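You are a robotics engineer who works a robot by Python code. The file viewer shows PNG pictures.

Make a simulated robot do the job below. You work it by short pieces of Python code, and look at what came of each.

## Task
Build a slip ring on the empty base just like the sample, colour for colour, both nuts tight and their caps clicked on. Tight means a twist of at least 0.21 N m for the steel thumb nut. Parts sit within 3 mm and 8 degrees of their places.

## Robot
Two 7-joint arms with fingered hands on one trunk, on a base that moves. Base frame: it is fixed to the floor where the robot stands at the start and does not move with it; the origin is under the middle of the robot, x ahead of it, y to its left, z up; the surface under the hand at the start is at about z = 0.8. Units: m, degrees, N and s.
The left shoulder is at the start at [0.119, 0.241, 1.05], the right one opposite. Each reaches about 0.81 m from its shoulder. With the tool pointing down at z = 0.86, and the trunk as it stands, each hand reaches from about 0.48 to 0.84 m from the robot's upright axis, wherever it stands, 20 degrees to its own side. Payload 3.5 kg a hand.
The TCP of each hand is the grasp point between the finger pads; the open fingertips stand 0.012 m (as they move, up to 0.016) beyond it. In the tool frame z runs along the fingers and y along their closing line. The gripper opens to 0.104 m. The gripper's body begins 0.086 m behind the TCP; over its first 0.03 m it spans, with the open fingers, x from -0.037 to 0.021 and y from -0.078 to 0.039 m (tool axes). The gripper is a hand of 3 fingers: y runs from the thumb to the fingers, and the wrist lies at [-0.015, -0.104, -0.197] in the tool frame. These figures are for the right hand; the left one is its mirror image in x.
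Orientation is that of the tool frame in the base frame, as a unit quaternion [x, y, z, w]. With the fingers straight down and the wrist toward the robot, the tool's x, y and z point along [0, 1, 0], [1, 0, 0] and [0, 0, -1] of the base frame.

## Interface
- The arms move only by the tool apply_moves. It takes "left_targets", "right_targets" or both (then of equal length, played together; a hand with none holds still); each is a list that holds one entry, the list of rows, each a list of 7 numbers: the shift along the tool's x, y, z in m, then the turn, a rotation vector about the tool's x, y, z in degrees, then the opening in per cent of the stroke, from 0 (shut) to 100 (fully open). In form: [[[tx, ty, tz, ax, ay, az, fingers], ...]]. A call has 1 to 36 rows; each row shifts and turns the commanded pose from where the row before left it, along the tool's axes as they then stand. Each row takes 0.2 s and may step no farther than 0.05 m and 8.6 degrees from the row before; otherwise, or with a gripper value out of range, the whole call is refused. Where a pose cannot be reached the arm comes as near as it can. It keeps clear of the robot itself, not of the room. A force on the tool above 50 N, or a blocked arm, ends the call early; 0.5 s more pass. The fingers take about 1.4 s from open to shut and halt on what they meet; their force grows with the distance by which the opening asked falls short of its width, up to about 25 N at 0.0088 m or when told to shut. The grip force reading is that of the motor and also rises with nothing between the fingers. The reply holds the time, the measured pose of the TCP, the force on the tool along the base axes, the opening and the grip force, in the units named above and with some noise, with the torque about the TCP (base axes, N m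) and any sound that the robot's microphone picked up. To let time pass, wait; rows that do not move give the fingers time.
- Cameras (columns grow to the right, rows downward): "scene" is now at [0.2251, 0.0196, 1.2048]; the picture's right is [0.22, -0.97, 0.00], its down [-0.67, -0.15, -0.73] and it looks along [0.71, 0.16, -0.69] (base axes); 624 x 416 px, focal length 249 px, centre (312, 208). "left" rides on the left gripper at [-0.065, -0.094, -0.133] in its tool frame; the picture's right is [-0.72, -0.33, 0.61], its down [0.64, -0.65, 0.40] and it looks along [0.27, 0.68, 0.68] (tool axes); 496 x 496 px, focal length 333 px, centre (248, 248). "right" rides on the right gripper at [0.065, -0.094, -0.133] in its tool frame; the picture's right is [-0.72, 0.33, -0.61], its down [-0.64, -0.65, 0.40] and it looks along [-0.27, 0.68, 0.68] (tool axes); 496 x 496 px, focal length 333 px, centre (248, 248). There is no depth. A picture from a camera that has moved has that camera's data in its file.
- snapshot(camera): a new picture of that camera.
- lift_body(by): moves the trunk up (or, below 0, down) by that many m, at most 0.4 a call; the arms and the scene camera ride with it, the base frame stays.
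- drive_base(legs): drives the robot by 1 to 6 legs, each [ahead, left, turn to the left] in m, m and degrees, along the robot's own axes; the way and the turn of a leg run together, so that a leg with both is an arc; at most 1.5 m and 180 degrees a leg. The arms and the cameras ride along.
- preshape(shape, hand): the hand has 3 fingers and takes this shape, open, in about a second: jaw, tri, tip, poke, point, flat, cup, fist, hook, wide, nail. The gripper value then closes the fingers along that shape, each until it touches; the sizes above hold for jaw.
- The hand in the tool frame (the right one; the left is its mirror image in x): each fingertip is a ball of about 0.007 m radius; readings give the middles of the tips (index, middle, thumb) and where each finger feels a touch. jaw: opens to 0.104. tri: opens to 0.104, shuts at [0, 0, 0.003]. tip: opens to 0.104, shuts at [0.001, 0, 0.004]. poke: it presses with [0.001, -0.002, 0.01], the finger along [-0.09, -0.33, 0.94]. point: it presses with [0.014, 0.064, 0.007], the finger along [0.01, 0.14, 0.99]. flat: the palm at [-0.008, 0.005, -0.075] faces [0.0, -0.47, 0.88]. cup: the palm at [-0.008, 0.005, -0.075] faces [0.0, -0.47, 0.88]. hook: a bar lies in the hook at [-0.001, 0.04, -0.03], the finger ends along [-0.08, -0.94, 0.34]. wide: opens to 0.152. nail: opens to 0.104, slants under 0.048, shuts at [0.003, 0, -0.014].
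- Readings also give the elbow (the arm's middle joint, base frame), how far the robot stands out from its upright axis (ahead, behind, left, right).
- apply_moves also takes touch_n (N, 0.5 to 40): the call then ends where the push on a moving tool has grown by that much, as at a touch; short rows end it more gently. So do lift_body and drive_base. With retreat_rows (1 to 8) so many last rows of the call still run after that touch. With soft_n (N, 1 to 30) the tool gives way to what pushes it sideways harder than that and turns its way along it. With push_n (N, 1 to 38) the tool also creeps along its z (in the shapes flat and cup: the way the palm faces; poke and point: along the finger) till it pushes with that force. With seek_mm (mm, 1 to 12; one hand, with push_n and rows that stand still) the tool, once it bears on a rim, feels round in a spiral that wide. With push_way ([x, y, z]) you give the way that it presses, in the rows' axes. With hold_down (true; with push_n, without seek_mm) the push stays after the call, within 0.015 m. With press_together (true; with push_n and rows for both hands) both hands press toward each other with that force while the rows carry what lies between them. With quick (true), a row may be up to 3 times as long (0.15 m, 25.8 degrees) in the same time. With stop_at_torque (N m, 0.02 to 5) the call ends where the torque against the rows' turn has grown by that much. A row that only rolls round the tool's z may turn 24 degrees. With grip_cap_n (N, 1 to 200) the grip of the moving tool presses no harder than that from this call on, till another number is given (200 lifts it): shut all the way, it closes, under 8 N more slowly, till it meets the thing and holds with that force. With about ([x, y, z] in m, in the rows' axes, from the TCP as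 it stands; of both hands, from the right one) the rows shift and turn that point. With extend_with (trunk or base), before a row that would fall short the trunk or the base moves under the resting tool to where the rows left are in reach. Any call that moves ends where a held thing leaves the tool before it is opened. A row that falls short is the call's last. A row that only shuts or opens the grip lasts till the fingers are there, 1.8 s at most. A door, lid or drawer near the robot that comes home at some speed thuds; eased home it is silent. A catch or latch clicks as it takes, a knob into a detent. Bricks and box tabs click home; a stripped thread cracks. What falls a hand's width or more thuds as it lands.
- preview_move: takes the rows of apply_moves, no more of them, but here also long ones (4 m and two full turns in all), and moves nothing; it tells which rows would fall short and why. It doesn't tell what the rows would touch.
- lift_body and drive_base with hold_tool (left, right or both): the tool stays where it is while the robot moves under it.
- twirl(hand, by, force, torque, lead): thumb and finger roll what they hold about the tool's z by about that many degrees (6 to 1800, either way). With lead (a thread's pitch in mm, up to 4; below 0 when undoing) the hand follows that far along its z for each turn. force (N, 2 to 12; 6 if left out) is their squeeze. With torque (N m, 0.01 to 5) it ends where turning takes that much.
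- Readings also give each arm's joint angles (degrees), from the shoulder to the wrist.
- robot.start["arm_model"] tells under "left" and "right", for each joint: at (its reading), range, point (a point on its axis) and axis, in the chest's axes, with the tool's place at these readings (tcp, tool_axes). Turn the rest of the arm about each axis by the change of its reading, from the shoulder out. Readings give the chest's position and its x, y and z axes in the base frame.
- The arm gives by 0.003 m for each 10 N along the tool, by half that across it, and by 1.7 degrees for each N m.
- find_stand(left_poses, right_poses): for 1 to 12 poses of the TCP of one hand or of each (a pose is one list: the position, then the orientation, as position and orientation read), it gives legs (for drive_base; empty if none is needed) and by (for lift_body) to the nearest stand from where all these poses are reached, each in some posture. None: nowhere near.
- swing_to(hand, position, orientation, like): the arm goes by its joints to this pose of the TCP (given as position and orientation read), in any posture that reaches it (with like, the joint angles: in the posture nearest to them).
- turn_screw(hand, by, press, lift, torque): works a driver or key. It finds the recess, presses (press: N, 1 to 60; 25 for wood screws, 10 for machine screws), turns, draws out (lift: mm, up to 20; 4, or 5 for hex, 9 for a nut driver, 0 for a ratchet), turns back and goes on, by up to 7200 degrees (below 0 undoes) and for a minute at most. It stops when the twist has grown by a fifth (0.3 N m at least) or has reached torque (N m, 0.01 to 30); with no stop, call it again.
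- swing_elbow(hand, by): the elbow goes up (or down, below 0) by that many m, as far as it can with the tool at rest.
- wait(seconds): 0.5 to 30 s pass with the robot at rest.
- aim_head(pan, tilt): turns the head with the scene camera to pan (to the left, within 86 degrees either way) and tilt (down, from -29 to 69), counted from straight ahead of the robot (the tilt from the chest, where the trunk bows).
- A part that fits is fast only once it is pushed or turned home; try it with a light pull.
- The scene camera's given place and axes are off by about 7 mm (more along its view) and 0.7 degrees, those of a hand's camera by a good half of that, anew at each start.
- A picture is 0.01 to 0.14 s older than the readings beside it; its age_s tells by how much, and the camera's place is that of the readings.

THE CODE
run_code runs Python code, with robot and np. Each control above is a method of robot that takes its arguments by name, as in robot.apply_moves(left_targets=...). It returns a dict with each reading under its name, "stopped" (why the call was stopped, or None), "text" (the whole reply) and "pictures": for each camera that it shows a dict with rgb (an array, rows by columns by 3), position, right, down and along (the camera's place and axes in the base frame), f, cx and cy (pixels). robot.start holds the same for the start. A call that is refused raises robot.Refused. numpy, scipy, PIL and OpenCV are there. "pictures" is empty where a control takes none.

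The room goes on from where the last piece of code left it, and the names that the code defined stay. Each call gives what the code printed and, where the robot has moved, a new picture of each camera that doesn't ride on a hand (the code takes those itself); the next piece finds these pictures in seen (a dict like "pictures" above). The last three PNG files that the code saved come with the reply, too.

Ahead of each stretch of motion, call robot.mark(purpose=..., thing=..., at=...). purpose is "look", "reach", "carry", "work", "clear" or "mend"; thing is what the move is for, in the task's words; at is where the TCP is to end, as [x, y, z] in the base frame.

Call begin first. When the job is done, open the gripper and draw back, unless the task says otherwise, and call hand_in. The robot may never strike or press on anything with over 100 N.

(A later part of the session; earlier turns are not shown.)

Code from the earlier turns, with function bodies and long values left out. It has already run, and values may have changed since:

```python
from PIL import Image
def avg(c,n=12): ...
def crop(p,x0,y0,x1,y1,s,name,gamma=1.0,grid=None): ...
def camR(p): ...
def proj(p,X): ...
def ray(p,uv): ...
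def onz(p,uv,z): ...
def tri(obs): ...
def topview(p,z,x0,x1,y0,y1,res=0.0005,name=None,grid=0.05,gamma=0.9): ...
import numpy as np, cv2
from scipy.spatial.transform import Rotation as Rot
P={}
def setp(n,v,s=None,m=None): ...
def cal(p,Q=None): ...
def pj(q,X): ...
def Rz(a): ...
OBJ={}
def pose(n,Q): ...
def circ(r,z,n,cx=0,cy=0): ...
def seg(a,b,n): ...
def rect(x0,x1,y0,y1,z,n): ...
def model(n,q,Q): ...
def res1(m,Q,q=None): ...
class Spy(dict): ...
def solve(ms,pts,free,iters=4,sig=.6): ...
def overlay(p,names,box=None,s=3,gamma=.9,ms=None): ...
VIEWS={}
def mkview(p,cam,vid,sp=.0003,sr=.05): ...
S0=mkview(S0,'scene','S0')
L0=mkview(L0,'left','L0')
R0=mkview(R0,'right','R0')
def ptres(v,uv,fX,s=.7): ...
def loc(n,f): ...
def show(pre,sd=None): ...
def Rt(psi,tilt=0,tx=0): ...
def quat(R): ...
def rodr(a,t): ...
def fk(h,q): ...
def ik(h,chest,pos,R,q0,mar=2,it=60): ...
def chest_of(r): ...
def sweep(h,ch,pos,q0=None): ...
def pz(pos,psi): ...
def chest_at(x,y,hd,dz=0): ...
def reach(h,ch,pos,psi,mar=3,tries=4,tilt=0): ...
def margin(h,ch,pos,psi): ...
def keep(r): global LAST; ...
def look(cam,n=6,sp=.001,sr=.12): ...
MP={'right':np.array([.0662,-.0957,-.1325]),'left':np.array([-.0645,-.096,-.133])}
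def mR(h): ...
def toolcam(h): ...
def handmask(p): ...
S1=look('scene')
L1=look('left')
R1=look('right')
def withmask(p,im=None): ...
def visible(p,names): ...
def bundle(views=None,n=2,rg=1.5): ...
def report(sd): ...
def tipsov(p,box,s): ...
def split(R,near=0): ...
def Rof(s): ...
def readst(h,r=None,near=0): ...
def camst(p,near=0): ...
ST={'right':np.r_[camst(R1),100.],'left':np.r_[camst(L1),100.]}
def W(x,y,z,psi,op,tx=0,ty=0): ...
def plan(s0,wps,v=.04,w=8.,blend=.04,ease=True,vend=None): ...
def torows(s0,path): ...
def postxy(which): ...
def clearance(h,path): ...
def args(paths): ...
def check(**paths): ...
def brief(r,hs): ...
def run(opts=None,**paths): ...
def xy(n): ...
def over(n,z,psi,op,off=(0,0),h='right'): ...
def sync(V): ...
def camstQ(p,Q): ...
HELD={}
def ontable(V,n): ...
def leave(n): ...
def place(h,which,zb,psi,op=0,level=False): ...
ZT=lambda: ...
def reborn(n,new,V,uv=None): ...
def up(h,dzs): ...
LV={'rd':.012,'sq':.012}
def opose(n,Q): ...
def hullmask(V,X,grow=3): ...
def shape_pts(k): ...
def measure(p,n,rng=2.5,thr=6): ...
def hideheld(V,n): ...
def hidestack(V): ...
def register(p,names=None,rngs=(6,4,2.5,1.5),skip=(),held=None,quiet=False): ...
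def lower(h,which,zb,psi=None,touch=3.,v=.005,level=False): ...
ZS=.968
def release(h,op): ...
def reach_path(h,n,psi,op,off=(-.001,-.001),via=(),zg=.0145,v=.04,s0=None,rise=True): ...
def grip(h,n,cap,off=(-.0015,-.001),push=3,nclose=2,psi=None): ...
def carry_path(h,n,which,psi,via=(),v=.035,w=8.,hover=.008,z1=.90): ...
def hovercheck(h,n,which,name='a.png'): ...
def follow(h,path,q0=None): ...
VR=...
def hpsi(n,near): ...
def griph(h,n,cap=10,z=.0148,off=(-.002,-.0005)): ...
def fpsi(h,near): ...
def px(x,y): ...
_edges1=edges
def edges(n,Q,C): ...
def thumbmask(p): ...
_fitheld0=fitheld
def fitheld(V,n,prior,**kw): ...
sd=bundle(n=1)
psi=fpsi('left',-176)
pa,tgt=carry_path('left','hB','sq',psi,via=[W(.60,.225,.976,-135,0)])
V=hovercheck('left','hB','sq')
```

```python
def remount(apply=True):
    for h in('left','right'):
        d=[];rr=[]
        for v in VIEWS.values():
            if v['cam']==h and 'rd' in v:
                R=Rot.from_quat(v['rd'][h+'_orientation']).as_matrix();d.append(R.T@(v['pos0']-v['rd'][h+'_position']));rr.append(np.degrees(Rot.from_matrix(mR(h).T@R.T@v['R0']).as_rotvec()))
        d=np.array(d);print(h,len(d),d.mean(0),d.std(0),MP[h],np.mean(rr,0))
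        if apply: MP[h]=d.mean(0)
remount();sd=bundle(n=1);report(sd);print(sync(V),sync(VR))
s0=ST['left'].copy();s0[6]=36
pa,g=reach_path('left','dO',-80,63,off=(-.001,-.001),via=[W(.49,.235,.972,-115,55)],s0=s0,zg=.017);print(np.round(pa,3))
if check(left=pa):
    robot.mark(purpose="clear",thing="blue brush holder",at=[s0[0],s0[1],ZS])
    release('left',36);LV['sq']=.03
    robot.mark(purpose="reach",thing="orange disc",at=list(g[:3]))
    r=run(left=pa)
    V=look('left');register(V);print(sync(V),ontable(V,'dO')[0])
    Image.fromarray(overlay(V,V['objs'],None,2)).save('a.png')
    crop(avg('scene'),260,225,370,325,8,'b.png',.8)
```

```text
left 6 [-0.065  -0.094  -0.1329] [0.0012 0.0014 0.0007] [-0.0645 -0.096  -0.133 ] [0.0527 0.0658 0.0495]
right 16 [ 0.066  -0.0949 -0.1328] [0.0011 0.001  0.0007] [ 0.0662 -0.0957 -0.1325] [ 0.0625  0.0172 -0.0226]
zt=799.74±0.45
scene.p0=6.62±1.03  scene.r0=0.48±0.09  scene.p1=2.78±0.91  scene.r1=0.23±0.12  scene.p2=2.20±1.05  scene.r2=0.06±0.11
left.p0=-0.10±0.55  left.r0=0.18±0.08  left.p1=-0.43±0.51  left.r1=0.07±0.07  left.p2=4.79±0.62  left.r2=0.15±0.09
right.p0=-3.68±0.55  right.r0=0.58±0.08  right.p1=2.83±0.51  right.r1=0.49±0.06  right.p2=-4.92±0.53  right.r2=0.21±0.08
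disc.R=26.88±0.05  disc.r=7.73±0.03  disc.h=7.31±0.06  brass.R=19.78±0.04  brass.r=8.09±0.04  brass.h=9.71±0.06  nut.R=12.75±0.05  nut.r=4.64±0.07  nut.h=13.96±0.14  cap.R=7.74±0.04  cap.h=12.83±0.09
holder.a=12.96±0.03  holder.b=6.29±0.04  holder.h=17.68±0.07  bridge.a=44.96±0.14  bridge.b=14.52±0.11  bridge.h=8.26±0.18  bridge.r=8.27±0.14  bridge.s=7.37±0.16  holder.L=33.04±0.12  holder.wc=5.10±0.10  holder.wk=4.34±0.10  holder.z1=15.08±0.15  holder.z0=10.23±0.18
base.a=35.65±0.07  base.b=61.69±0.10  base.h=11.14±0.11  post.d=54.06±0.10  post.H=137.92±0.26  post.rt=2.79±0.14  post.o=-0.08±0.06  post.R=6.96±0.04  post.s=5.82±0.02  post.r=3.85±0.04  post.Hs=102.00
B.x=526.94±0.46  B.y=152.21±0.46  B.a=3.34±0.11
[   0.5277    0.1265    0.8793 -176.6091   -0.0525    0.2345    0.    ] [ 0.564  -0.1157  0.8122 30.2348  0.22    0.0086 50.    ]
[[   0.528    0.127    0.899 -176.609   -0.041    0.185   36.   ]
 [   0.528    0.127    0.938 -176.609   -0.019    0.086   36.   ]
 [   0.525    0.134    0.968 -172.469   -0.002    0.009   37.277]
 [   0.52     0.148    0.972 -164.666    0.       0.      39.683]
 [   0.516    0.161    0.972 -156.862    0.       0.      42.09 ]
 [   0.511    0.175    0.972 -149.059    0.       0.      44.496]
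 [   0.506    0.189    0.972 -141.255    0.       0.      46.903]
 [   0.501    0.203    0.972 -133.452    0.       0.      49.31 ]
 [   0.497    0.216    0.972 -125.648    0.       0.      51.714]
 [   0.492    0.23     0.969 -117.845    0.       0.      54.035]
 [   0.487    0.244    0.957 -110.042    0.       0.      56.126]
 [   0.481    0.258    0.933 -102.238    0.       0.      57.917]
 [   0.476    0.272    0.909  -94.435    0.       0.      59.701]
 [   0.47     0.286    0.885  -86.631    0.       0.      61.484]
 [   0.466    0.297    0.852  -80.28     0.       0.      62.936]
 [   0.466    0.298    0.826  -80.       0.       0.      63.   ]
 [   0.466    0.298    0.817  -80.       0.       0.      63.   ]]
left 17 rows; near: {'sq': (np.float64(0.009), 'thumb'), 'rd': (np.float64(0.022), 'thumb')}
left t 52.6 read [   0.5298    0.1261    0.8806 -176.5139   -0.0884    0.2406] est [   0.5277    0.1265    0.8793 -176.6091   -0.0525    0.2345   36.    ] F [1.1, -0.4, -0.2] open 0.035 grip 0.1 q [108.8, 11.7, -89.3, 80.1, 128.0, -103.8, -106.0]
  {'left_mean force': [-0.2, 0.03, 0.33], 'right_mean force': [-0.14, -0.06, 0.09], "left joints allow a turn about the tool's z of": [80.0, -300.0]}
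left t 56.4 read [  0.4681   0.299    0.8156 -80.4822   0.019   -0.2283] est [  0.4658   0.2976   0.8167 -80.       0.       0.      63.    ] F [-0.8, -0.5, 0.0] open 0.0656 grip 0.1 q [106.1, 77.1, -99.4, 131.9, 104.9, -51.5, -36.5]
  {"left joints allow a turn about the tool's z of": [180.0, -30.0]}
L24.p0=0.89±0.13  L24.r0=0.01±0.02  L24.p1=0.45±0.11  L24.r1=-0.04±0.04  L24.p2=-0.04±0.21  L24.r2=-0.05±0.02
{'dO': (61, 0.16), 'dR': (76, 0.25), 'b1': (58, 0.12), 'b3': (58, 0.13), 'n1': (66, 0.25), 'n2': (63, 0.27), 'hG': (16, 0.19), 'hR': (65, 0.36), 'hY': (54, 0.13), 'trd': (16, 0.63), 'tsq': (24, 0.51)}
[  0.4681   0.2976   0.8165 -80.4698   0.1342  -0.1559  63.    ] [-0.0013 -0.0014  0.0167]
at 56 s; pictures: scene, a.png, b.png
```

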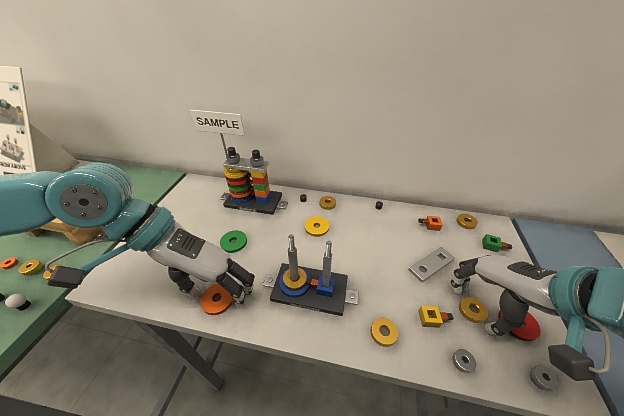

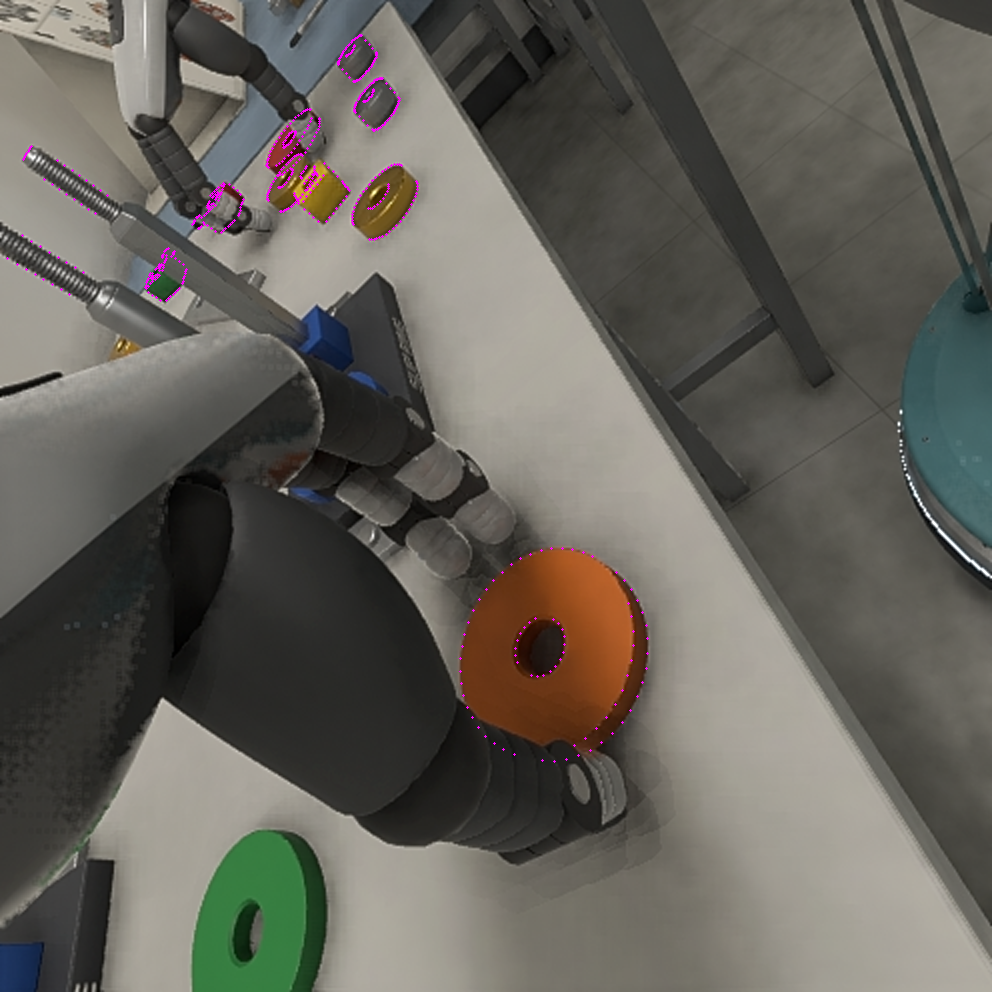

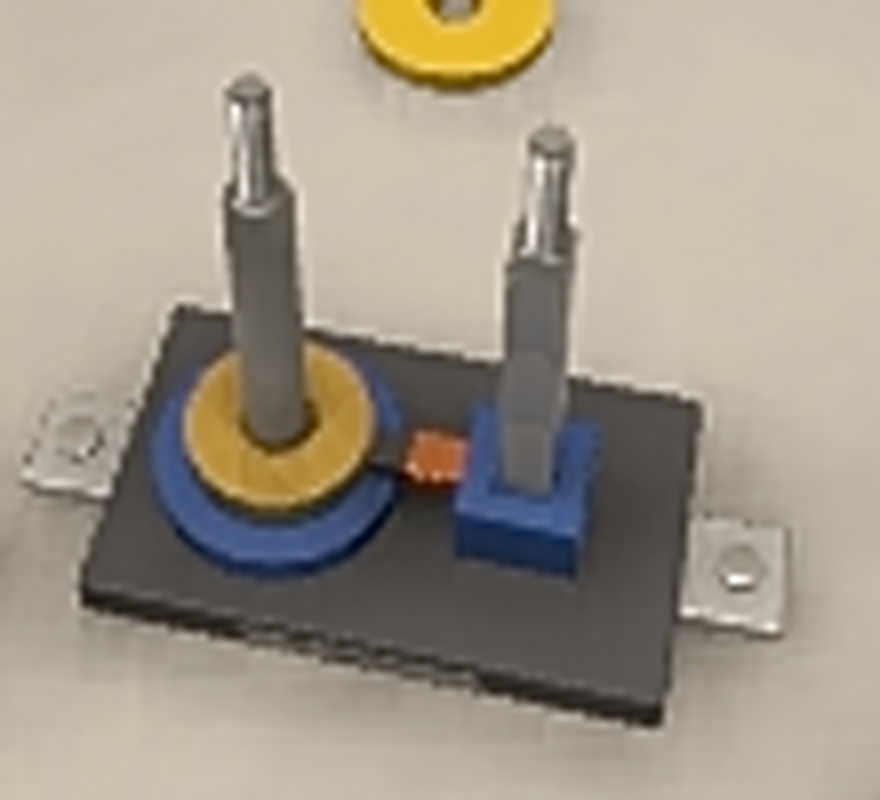

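```python
def seat(V,n,which,z,name=None,s=8):
    OBJ['H']=OBJ[n];c=postxy(which)
    for key,v,sg in(('x',c[0],.0004),('y',c[1],.0004),('z',P['zt']+z,.003),('a',P['B.a']+np.pi/2,.05),('tx',0,.01),('ty',0,.01)): setp('H.'+key,v,sg)
    m0=V.get('mask');pm=hullmask(V,np.vstack([circ(.008,P['zt']+zz,12,*c)[0] for zz in(z+.017,.138)]),1);V['mask']=pm if m0 is None else pm|m0
    for rg in(3,2,1.5): m=measure(V,'H',rg);sd=solve([m],[],lambda k:k.startswith('H.'),3)
    V['mask']=m0;print(n,'underside over table mm %.1f ± %.1f (expected %.1f)'%((P['H.z']-P['zt'])*1e3,sd['H.z']*1e3,z*1e3),'yaw off %.1f'%(np.degrees(P['H.a']-P['B.a'])-90),len(m['i']))
    if name:
        u=pj(cal(V),np.r_[(postxy('rd')+postxy('sq'))/2,P['zt']+z+.02]);R_=55 if V['cam']=='scene' else 110
        Image.fromarray(overlay(V,['H'],(u[0]-R_,u[1]-R_,u[0]+R_,u[1]+R_),s,.8)).save(name)
def scenecheck(items,name='c.png'):
    V=look('scene',10);register(V,quiet=True,rngs=(4,2.5,1.5));V['objs']=[]
    for n,w,z in items: seat(V,n,w,z,name)
    return V
V['objs']=[o for o in V['objs'] if o in('dO','b1','n1','n2','trd','tsq')]
scenecheck([('b2','rd',.0197),('hB','sq',.012)])
r,V=grip('left','dO',5,off=(-.001,-.001),push=4,nclose=5);print(r['left_fingertips'])
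Image.fromarray(overlay(V,['H'],(150,200,350,420),4)).save('b.png')
```

```text
{'dY': (82, 0.19), 'dG': (83, 0.13), 'dO': (77, 0.12), 'dR': (49, 0.18), 'b1': (59, 0.12), 'b3': (58, 0.13), 'b4': (60, 0.15), 'b5': (60, 0.12), 'n1': (66, 0.24), 'n2': (53, 0.21), 'c1': (30, 0.14), 'c2': (29, 0.14), 'hO': (73, 0.15), 'hG': (68, 0.17), 'hR': (16, 0.64), 'hY': (80, 0.13), 'br': (66, 0.22), 'B': (35, 0.14), 'prd': (12, 0.3), 'psq': (16, 0.2), 'trd': (24, 0.19), 'tsq': (24, 0.26)}
b2 underside over table mm 20.2 ± 0.8 (expected 19.7) yaw off -0.0 42
hB underside over table mm 11.9 ± 0.9 (expected 12.0) yaw off 0.1 44
left t 59.4 read [  0.4663   0.2975   0.8129 -80.5964  -0.0954  -0.2377] est [  0.4663   0.2975   0.8129 -80.5964  -0.0954  -0.2377   0.    ] F [-1.1, 0.5, 5.0] open 0.0467 grip 5.5 q [105.4, 77.4, -99.6, 132.2, 104.4, -50.7, -36.9]
  {'left_mean force': [-0.18, 0.24, 2.0], 'left_touch': [[-0.0074, 0.0279, 0.0089], [0.0083, 0.0261, 0.0075], [-0.0008, -0.0271, 0.0034]], 'right_mean force': [0.11, 0.11, 0.04], "left joints allow a turn about the tool's z of": [190.0, -20.0]}
{'dR': (80, 0.14), 'b1': (59, 0.12), 'b3': (56, 0.12), 'n1': (66, 0.25), 'n2': (65, 0.36), 'hG': (15, 0.37), 'hR': (65, 0.38), 'hY': (56, 0.14), 'psq': (22, 0.12), 'trd': (12, 0.51), 'tsq': (23, 0.51)}
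H.x=466.43±0.16  H.y=297.82±0.21  H.z=799.79±0.28  H.a=0.00  H.tx=-0.12±0.45  H.ty=0.05±0.45
held in tool mm [ 1.  -0.4 12.5] edges 47 res 0.24
[[-0.0054, 0.0298, 0.0041], [0.0112, 0.0291, 0.0039], [0.0006, -0.0328, 0.0035]]
at 59 s; pictures: scene, c.png, b.png
```

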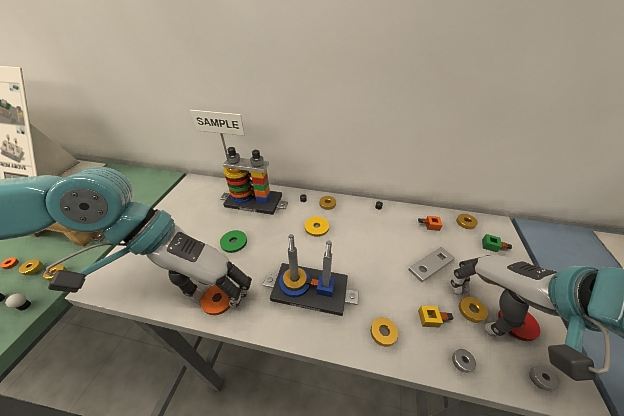

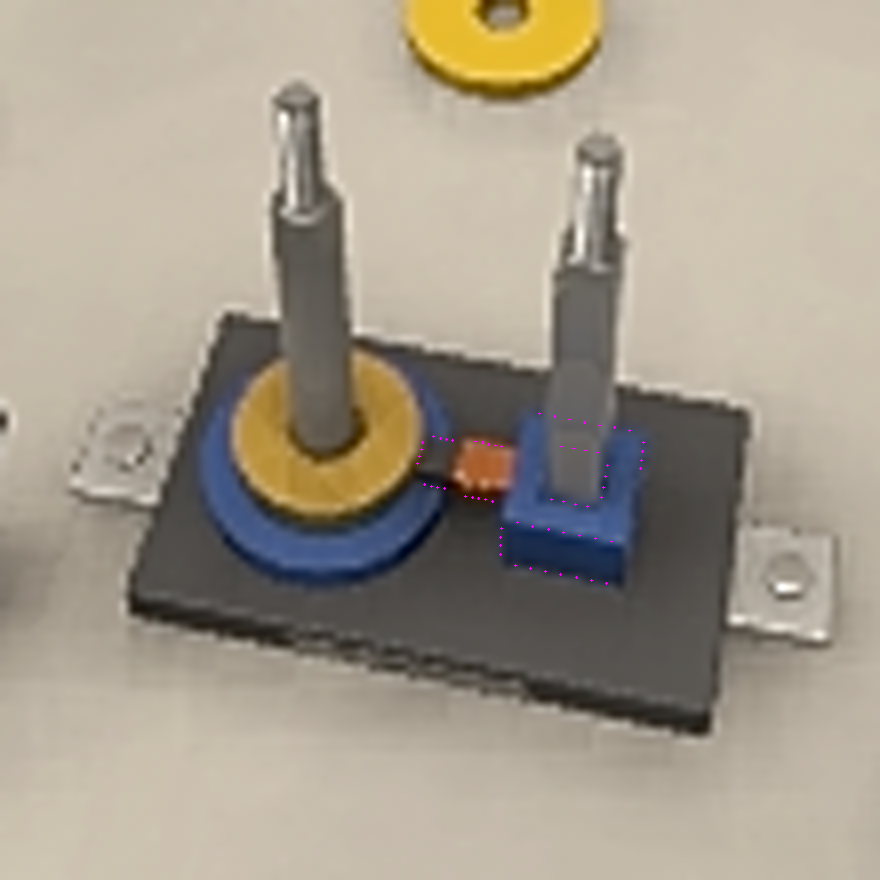

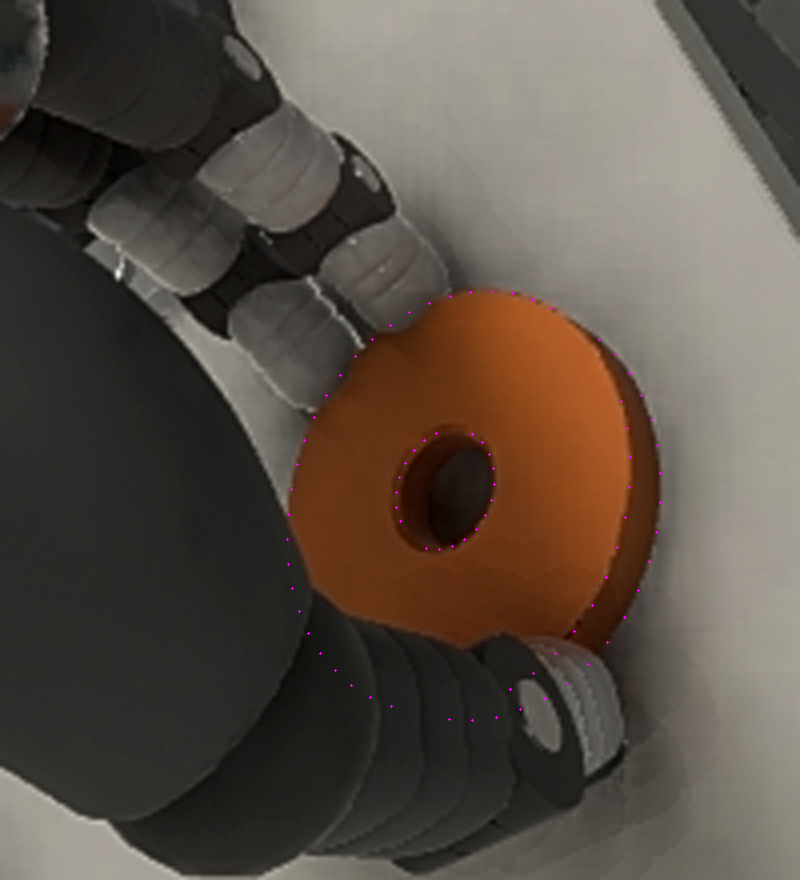

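```python
def carry_path(h,n,which,psi,via=(),v=.035,w=8.,hover=.008):
    s=ST[h].copy();tgt=place(h,which,ZT()+hover,psi);t1=tgt.copy();t1[2]+=.013
    l=up(h,[.003,.006,.008,.012] if OBJ[n]=='disc' else [.003,.007,.012]);s1=l[-1]
    if len(via)==0:
        d=tgt[:2]-s[:2];D=np.linalg.norm(d);f=max(0,1-.11/D)
        m=t1.copy();m[:2]=s[:2]+d*f;m[3]=s[3]+(psi-s[3])*max(f,.5);via=[m]
    u=s1.copy();u[2]=.862;u[4:6]=0
    return np.vstack([l,plan(s1,[u]+list(via)+[t1,tgt],v=v,w=w,blend=.035)]),tgt
print(clearance('left',[place('left','rd',.864,-35,50)]),clearance('left',[place('left','rd',.864,-25,50)]))
pa,tgt=carry_path('left','dO','rd',-30,v=.028);print(np.round(pa,3))
if check(left=pa):
    leave('dO')
    robot.mark(purpose="carry",thing="orange disc onto the round post",at=[tgt[0],tgt[1],.877])
    r=run(left=pa);V=hovercheck('left','dO','rd')
```

```text
{'rd': (np.float64(0.014), 'thumb'), 'sq': (np.float64(0.016), 'fing')} {'rd': (np.float64(0.014), 'thumb'), 'sq': (np.float64(0.024), 'fing')}
[[  0.465   0.297   0.815 -80.511  -0.036  -0.174   0.   ]
 [  0.465   0.297   0.821 -80.511  -0.036  -0.174   0.   ]
 [  0.465   0.297   0.829 -80.511  -0.036  -0.174   0.   ]
 [  0.465   0.297   0.841 -80.511  -0.036  -0.174   0.   ]
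 [  0.465   0.297   0.854 -80.418  -0.014  -0.07    0.   ]
 [  0.467   0.294   0.879 -76.309  -0.001  -0.006   0.   ]
 [  0.47    0.289   0.904 -70.682   0.      0.      0.   ]
 [  0.472   0.284   0.93  -64.885   0.      0.      0.   ]
 [  0.476   0.277   0.954 -58.629   0.      0.      0.   ]
 [  0.484   0.26    0.969 -51.366   0.      0.      0.   ]
 [  0.496   0.237   0.971 -45.113   0.      0.      0.   ]
 [  0.507   0.214   0.971 -39.231   0.      0.      0.   ]
 [  0.519   0.191   0.97  -33.355   0.      0.      0.   ]
 [  0.525   0.178   0.965 -30.      0.      0.      0.   ]
 [  0.525   0.178   0.958 -30.      0.      0.      0.   ]]
left 15 rows; near: {'rd': (np.float64(0.006), 'thumb')}
left t 62.8 read [  0.5272   0.1797   0.9562 -29.7428  -0.23     0.3964] est [  0.5252   0.178    0.9581 -30.       0.       0.       0.    ] F [-0.2, -0.4, -0.7] open 0.0461 grip 5.1 q [128.6, 46.0, -91.8, 134.6, 80.0, -69.5, 61.8]
  {'left_touch': [[-0.0047, 0.0253, 0.0039], [0.0092, 0.0238, 0.0039], [0.0002, -0.0265, 0.0054]], "left joints allow a turn about the tool's z of": [220.0, -160.0]}
{'dG': (43, 0.11), 'dR': (44, 0.15), 'b1': (27, 0.33), 'b3': (60, 0.1), 'b4': (60, 0.1), 'c2': (30, 0.11), 'hO': (75, 0.11), 'hG': (75, 0.1), 'hR': (38, 0.74), 'hY': (65, 0.13), 'br': (44, 0.44), 'B': (40, 0.03), 'prd': (3, 0.24), 'psq': (17, 0.12), 'tsq': (24, 0.12)}
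[  0.5248   0.1782   0.9556 -29.7359  -0.2117   0.3872   0.    ]
H.x=524.79±0.48  H.y=179.19±0.16  H.z=943.08±0.57  H.a=50.78  H.tx=-1.91±1.03  H.ty=0.34±0.78
held in tool mm [ 0.9 -0.4 12.6] edges 48 res 0.12
hole - post mm [-0.5727  0.0748] yaw off -42.565226487091394
at 63 s; pictures: scene, a.png
```

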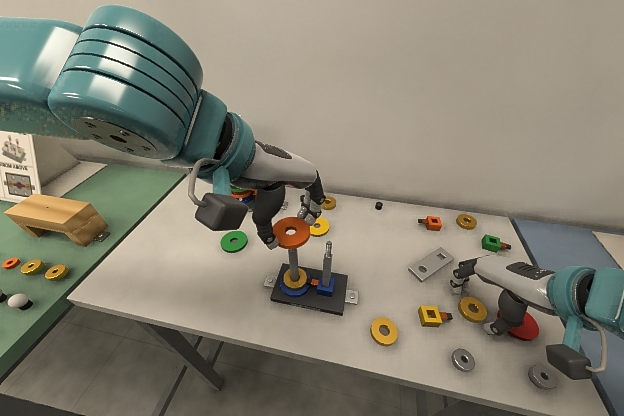

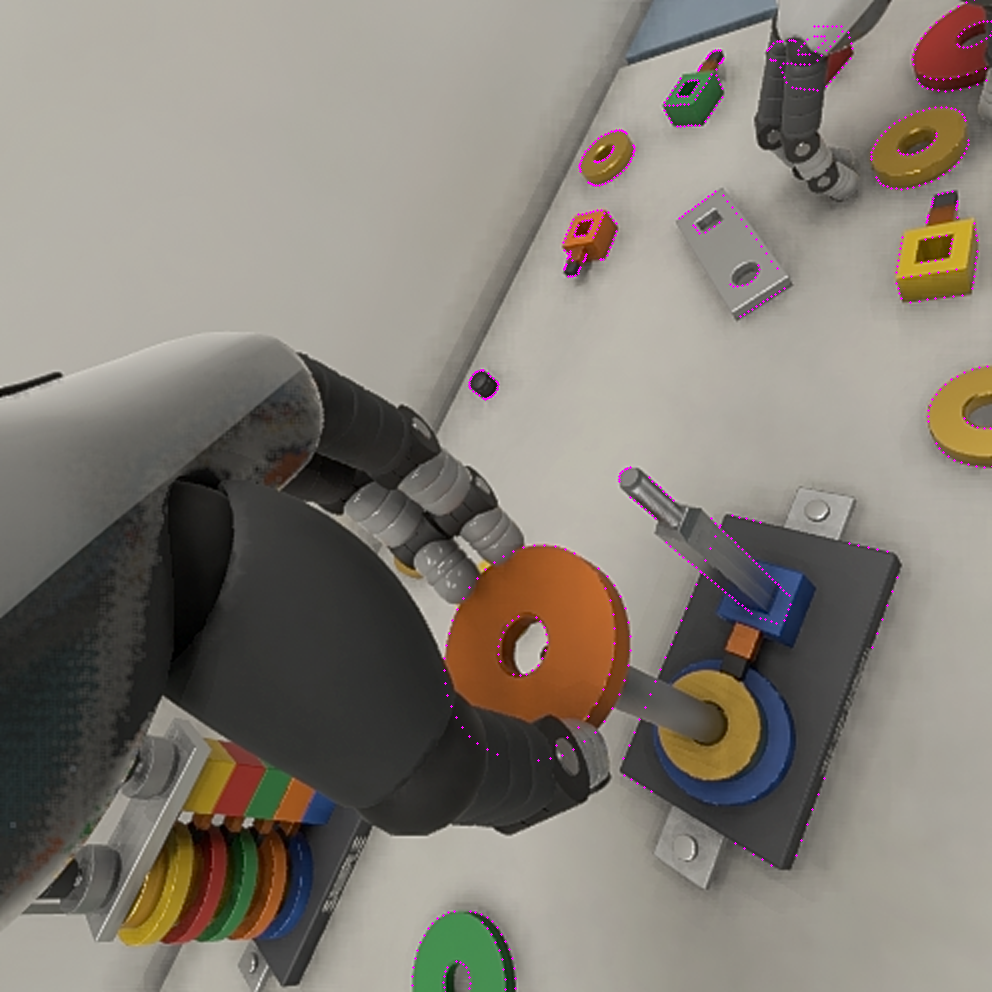

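```python
def trim(V,keepn): V['objs']=[o for o in V['objs'] if o in keepn]
V['objs']=[o for o in V['objs'] if o not in('hR','dR')]
r=lower('left','rd',.864)
V=hovercheck('left','dO','rd');V['objs']=[]
if not r['stopped']:
    s0=ST['left'].copy();s0[6]=60
    pa,g=reach_path('left','dG',-60,63,off=(-.001,-.001),via=[W(.555,.255,.968,-45,62)],s0=s0,zg=.017)
    if check(left=pa):
        robot.mark(purpose="clear",thing="orange disc",at=[s0[0],s0[1],ZS])
        release('left',60);LV['rd']=.038
        robot.mark(purpose="reach",thing="green disc",at=list(g[:3]))
        r=run(left=pa)
        VL=look('left');register(VL);print(sync(VL),ontable(VL,'dG')[0])
        Image.fromarray(overlay(VL,VL['objs'],None,2)).save('b.png')
        scenecheck([('dO','rd',.0297)])
        VR=look('right');register(VR);print(sync(VR),ontable(VR,'b3')[0])
```

```text
16 {'rd': (np.float64(-0.008), 'thumb'), 'sq': (np.float64(0.017), 'fing')}
left t 66.4 read [  0.528    0.178    0.878  -29.5861  -0.0991  -0.0577] est [  0.5253   0.1781   0.8766 -29.7359   0.       0.       0.    ] F [-1.5, -0.2, -0.4] open 0.0461 grip 4.7 q [120.2, 46.0, -99.3, 138.5, 62.9, -66.2, 68.2]
  {'left_touch': [[-0.0062, 0.0239, 0.0041], [0.0095, 0.025, 0.0052], [-0.0002, -0.0276, 0.0047]], "left joints allow a turn about the tool's z of": [230.0, -150.0]}
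{'b1': (32, 0.17), 'b3': (27, 0.18), 'b4': (60, 0.1), 'c2': (24, 0.18), 'hO': (76, 0.1), 'hY': (63, 0.21), 'br': (38, 0.17), 'B': (29, 0.13), 'psq': (23, 0.11), 'tsq': (24, 0.04)}
[  0.5263   0.1785   0.8781 -29.7556  -0.099   -0.0545   0.    ]
H.x=525.36±0.60  H.y=178.73±0.19  H.z=865.19±0.60  H.a=50.75  H.tx=-3.16±1.32  H.ty=0.41±1.60
held in tool mm [-0.3 -0.9 12.9] edges 33 res 0.23
hole - post mm [-0.0031 -0.388 ] yaw off -42.591496736921385
left 11 rows; near: {'rd': (np.float64(0.022), 'thumb'), 'sq': (np.float64(0.023), 'fing')}
left t 67.6 read [  0.5287   0.1778   0.8764 -29.5861  -0.0991  -0.0577] est [  0.5263   0.1785   0.8781 -29.7556  -0.099   -0.0545  60.    ] F [0.0, 0.4, -0.5] open 0.0628 grip 0.0 q [120.2, 46.0, -99.3, 138.5, 62.9, -66.2, 68.2]
  {'left_mean force': [-1.07, 0.11, 0.17], 'right_mean force': [0.04, 0.09, -0.1], "left joints allow a turn about the tool's z of": [230.0, -150.0]}
left t 70.3 read [  0.5878   0.3316   0.8163 -59.9822   0.3617  -0.0217] est [  0.5864   0.3318   0.8167 -60.       0.       0.      63.    ] F [0.0, -1.0, 0.2] open 0.0654 grip 0.0 q [106.1, 67.9, -97.8, 111.3, 102.4, -48.5, -25.7]
  {"left joints allow a turn about the tool's z of": [160.0, -170.0]}
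L29.p0=1.50±0.18  L29.r0=0.08±0.03  L29.p1=0.58±0.14  L29.r1=-0.07±0.05  L29.p2=-0.08±0.19  L29.r2=-0.02±0.02
{'dY': (70, 0.14), 'dG': (59, 0.13), 'b4': (58, 0.15), 'c2': (30, 0.23), 'hO': (59, 0.15), 'B': (24, 0.12)}
[  0.5871   0.3314   0.8153 -60.0037   0.1935  -0.0357  63.    ] [ 0.0006 -0.0016  0.0156]
{'dY': (82, 0.23), 'dG': (83, 0.11), 'dR': (51, 0.21), 'b1': (59, 0.13), 'b3': (58, 0.11), 'b4': (60, 0.15), 'b5': (60, 0.12), 'n1': (66, 0.31), 'n2': (50, 0.22), 'c1': (30, 0.23), 'c2': (29, 0.14), 'hO': (73, 0.13), 'hG': (67, 0.17), 'hR': (15, 0.7), 'hY': (80, 0.12), 'br': (66, 0.23), 'B': (32, 0.14), 'prd': (8, 0.13), 'psq': (16, 0.13), 'trd': (23, 0.15), 'tsq': (24, 0.19)}
dO underside over table mm 30.0 ± 0.7 (expected 29.7) yaw off -0.0 62
R31.p0=-0.48±0.10  R31.r0=0.09±0.05  R31.p1=0.06±0.15  R31.r1=0.00±0.05  R31.p2=0.00±0.16  R31.r2=0.05±0.03
{'dR': (55, 0.27), 'b3': (42, 0.13), 'n1': (53, 0.39), 'c2': (29, 0.15), 'hY': (72, 0.17), 'br': (36, 0.17)}
[ 0.5635 -0.1156  0.8119 30.2445  0.2599  0.0375 50.    ] [ 0.0009 -0.0023  0.0121]
at 70 s; pictures: scene, a.png, b.png, c.png
```

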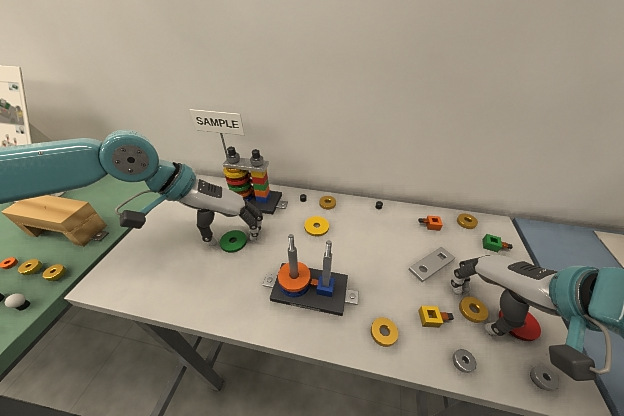

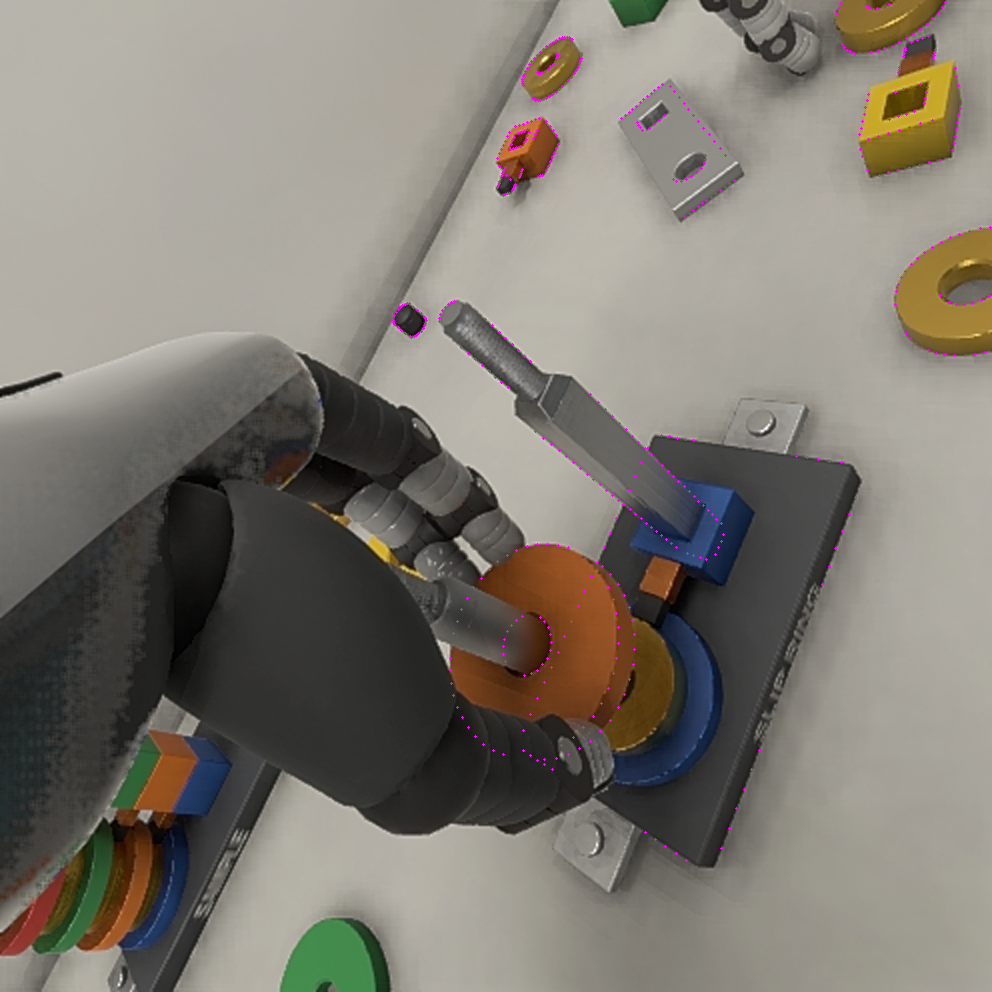

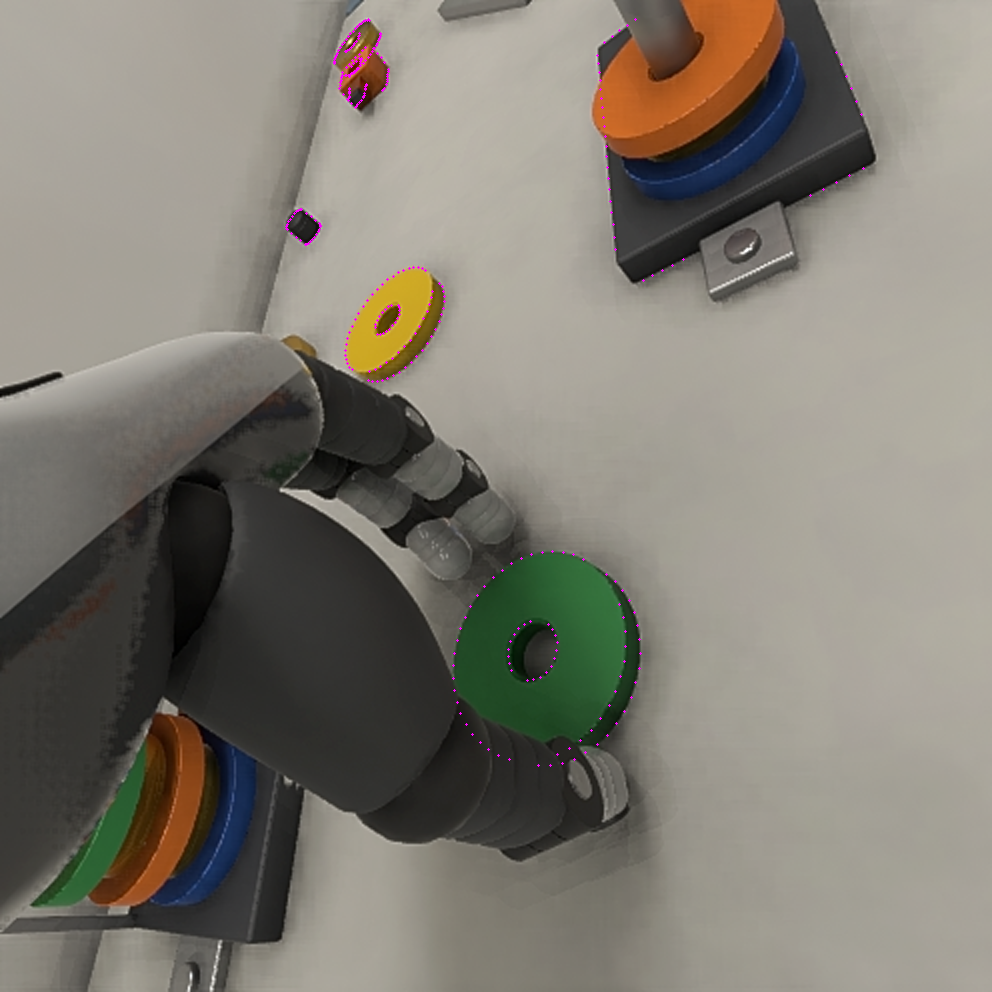

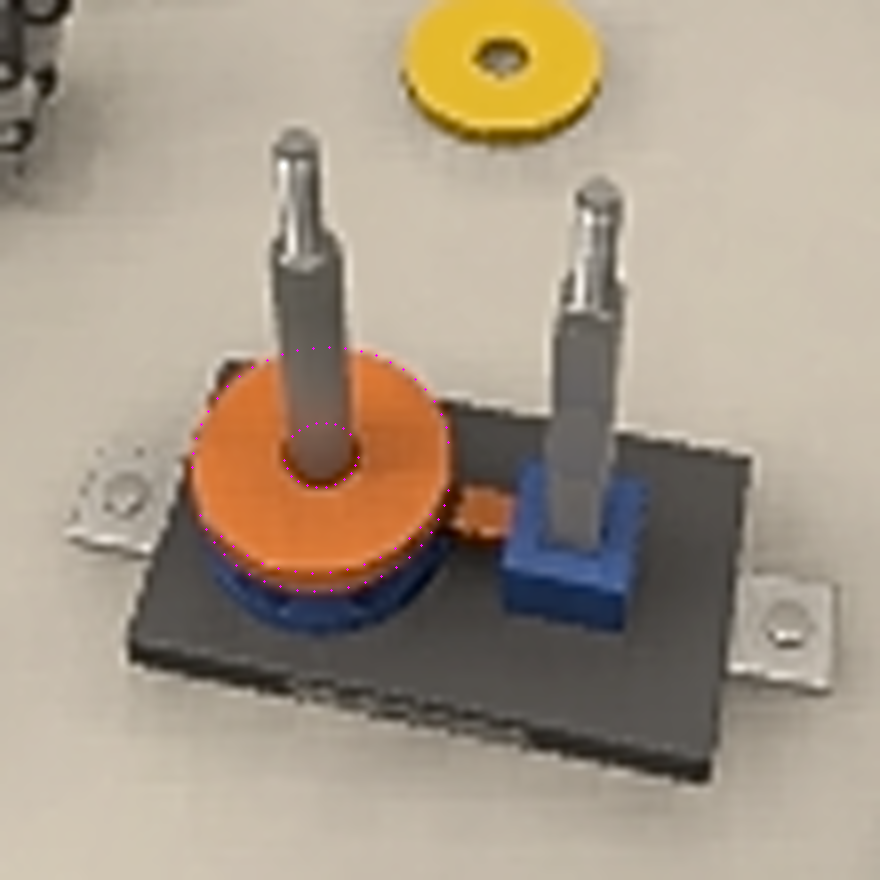

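```python
al=np.radians(3.5);nrm=np.array([np.cos(al),np.sin(al),0]);tan=np.array([-np.sin(al),np.cos(al),0])
print('table edge d',nrm@[.8276,-.24,0],nrm@[.7753,.5812,0])
def wallimg(v,d,res=.002):
    ys=np.arange(.30,-.35,-res);zs=np.arange(1.10,.83,-res);Z,Y=np.meshgrid(zs,ys,indexing='ij')
    X=d*nrm+Y[...,None]*tan+Z[...,None]*[0,0,1.];q=cal(v);uv=pj(q,X).astype(np.float32)
    g=v['rgb'].astype(np.float32).mean(2);c=v['rgb'].astype(float);ok=np.ones(g.shape,np.uint8)
    bg=cv2.medianBlur(g.astype(np.uint8),41).astype(float);ok[np.abs(g-bg)>10]=0
    if v.get('mask') is not None: ok[v['mask']]=0
    ok=cv2.erode(ok,np.ones((11,11),np.uint8))
    im=cv2.remap(np.log(g+1),uv[...,0],uv[...,1],cv2.INTER_LINEAR);m=cv2.remap(ok,uv[...,0],uv[...,1],cv2.INTER_NEAREST).astype(np.float32)
    f=lambda s:cv2.GaussianBlur(im*m,(0,0),s)/(cv2.GaussianBlur(m,(0,0),s)+1e-6)
    return (f(3)-f(12))*m,cv2.erode(m,np.ones((15,15),np.uint8),borderValue=0)>0
vs=[S0,S1,L0,R0,L1,R1]
for d in np.arange(.79,.93,.01):
    ims=[wallimg(v,d) for v in vs];cs=[]
    for i,j in((0,1),(0,2),(0,3),(2,3),(4,5),(1,4),(1,5),(3,5),(2,4)):
        m=ims[i][1]&ims[j][1];cs.append(np.corrcoef(ims[i][0][m],ims[j][0][m])[0,1] if m.sum()>1500 else np.nan)
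    print(round(d,2),np.round(cs,2),round(np.nanmean(cs),3))
Image.fromarray(np.clip(128+np.vstack([np.hstack([wallimg(v,.83)[0] for v in vs[k:k+2]]) for k in(0,2,4)])*6000,0,255).astype(np.uint8)).resize((1300,810)).save('a.png')
```

```text
table edge d 0.8114047096855714 0.8093353203941323
0.79 [0.64 0.47 0.69 0.21 0.01 0.27 0.58 0.36 0.19] 0.38
0.8 [0.64 0.59 0.73 0.39 0.26 0.59 0.69 0.38 0.36] 0.513
0.81 [0.64 0.6  0.74 0.49 0.47 0.8  0.75 0.42 0.44] 0.595
0.82 [0.62 0.52 0.75 0.52 0.59 0.86 0.77 0.4  0.48] 0.611
0.83 [0.6  0.42 0.73 0.5  0.46 0.77 0.73 0.31 0.44] 0.551
0.84 [0.58 0.35 0.71 0.37 0.26 0.62 0.67 0.3  0.34] 0.468
0.85 [0.56 0.34 0.68 0.31 0.07 0.48 0.58 0.26 0.25] 0.394
0.86 [ 0.53  0.27  0.63  0.22 -0.02  0.32  0.5   0.23  0.22] 0.321
0.87 [ 0.48  0.19  0.58  0.16 -0.04  0.18  0.42  0.2   0.2 ] 0.264
0.88 [ 0.43  0.09  0.53  0.1  -0.05  0.07  0.33  0.19  0.23] 0.213
0.89 [ 0.38  0.01  0.48  0.06 -0.04  0.01  0.26  0.17  0.24] 0.174
0.9 [ 0.33 -0.04  0.44  0.03 -0.07 -0.03  0.2   0.15  0.23] 0.138
0.91 [ 0.29 -0.07  0.4   0.01 -0.14 -0.09  0.15  0.14  0.22] 0.101
0.92 [ 0.25 -0.11  0.36 -0.01 -0.2  -0.13  0.14  0.11  0.2 ] 0.068
0.93 [ 0.22 -0.13  0.33 -0.04 -0.26 -0.15  0.12  0.09  0.16] 0.037
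at 70 s; pictures: a.png
```

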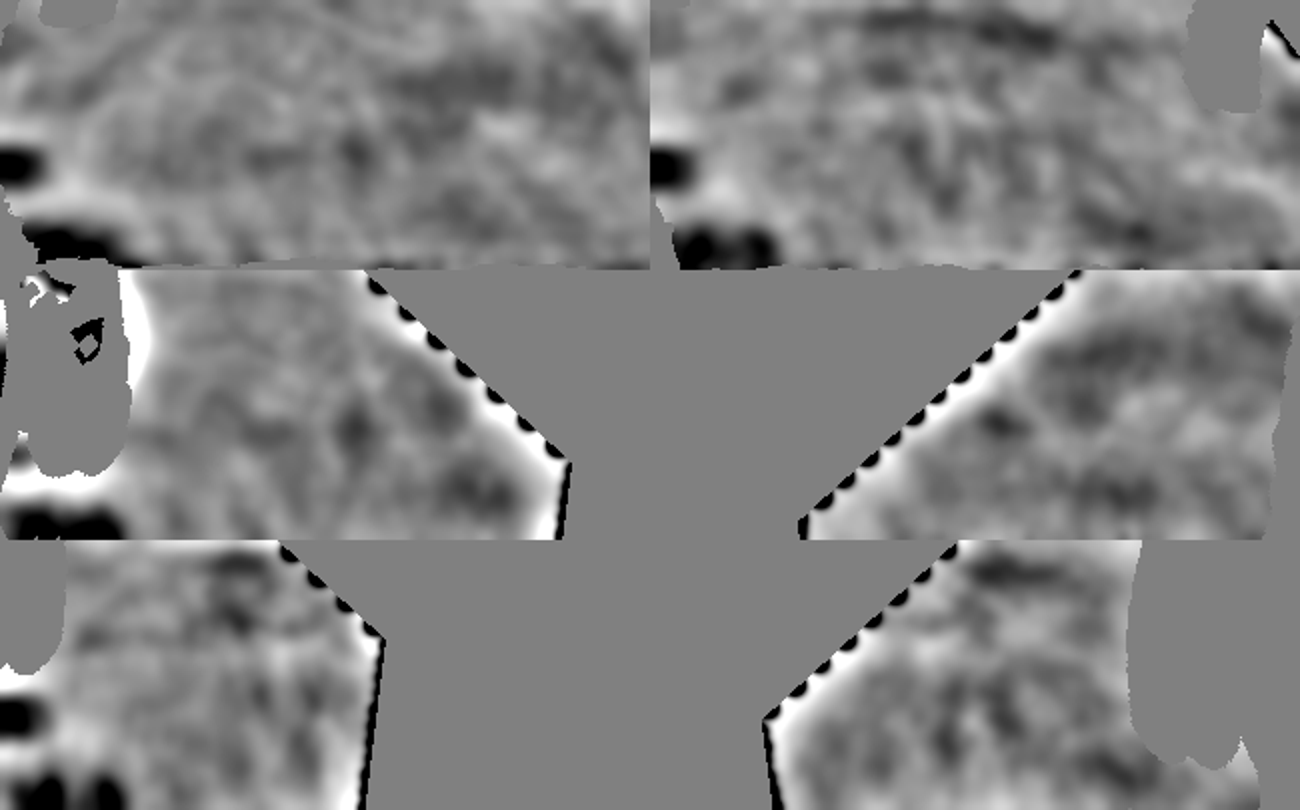

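```python
def toolplane(v,st,axis,val,a=(-.16,.09),b=(-.26,.02),res=.0004):
    A,Bz=np.meshgrid(np.arange(a[0],a[1],res),np.arange(b[0],b[1],res));X=np.zeros(A.shape+(3,));X[...,2]=Bz;X[...,1-axis]=A;X[...,axis]=val
    uv=pj(cal(v),X@Rof(st).T+st[:3]).astype(np.float32);im=cv2.remap(v['rgb'],uv[...,0],uv[...,1],cv2.INTER_CUBIC);im=(255*(im/255.)**.7).astype(np.uint8)
    for x in np.arange(np.ceil(a[0]/.02)*.02,a[1],.02): c=int((x-a[0])/res);cv2.line(im,(c,0),(c,im.shape[0]),(255,0,255) if abs(x)<1e-6 else (255,255,255),1);cv2.putText(im,'%d'%round(x*1e3),(c+2,12),0,.4,(255,0,255),1)
    for z in np.arange(np.ceil(b[0]/.02)*.02,b[1],.02): c=int((z-b[0])/res);cv2.line(im,(0,c),(im.shape[1],c),(255,255,255),1);cv2.putText(im,'%d'%round(z*1e3),(2,c-2),0,.4,(255,0,255),1)
    return im
Sv=look('scene',10);register(Sv,quiet=True,rngs=(4,2.5,1.5));Sv['objs']=[]
Image.fromarray(np.hstack([toolplane(VIEWS['L24'],ST['right'],0,0),toolplane(Sv,ST['left'],0,0)])).save('c.png')
ST['right'][2]+=0;r,V=grip('right','b3',8)
Image.fromarray(overlay(V,['H'],(150,200,350,420),4)).save('b.png')
if r['right_gripper_force']>5:
    leave('b3');pa,tgt=carry_path('right','b3','rd',25)
    if check(right=pa):
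        robot.mark(purpose="carry",thing="brass ring onto the round post",at=[tgt[0],tgt[1],.877])
        r=run(right=pa);V=hovercheck('right','b3','rd')
```

```text
{'dY': (82, 0.23), 'dG': (83, 0.11), 'dR': (51, 0.21), 'b1': (59, 0.13), 'b3': (58, 0.11), 'b4': (60, 0.16), 'b5': (60, 0.12), 'n1': (66, 0.35), 'n2': (51, 0.23), 'c1': (30, 0.23), 'c2': (29, 0.14), 'hO': (73, 0.13), 'hG': (67, 0.17), 'hR': (15, 0.7), 'hY': (80, 0.12), 'br': (66, 0.23), 'B': (32, 0.14), 'prd': (8, 0.13), 'psq': (16, 0.13), 'trd': (23, 0.14), 'tsq': (24, 0.19)}
right t 71.9 read [ 0.5603 -0.115   0.8117 30.155  -0.4121 -0.0271] est [ 0.5603 -0.115   0.8117 30.155  -0.4121 -0.0271  0.    ] F [-0.4, 0.3, 3.4] open 0.037 grip 0.1 q [85.7, 68.8, -78.1, 137.5, 54.0, -63.6, 46.4]
  {'left_mean force': [0.17, -0.02, -0.1], 'right_mean force': [-0.14, -0.34, 3.92], 'right_touch': [None, [-0.0101, 0.0163, 0.0043], [0.0026, -0.0317, 0.0116]], "right joints allow a turn about the tool's z of": [110.0, -220.0]}
{'dR': (61, 0.25), 'n1': (62, 0.37), 'c2': (29, 0.13), 'hY': (72, 0.2), 'br': (36, 0.15)}
H.x=558.97±0.28  H.y=-116.60±0.14  H.z=799.74±0.29  H.a=0.00  H.tx=0.00±0.48  H.ty=-0.01±0.49
held in tool mm [-0.5 -2.5 12.3] edges 22 res 0.11
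at 72 s; pictures: scene, c.png, b.png
```

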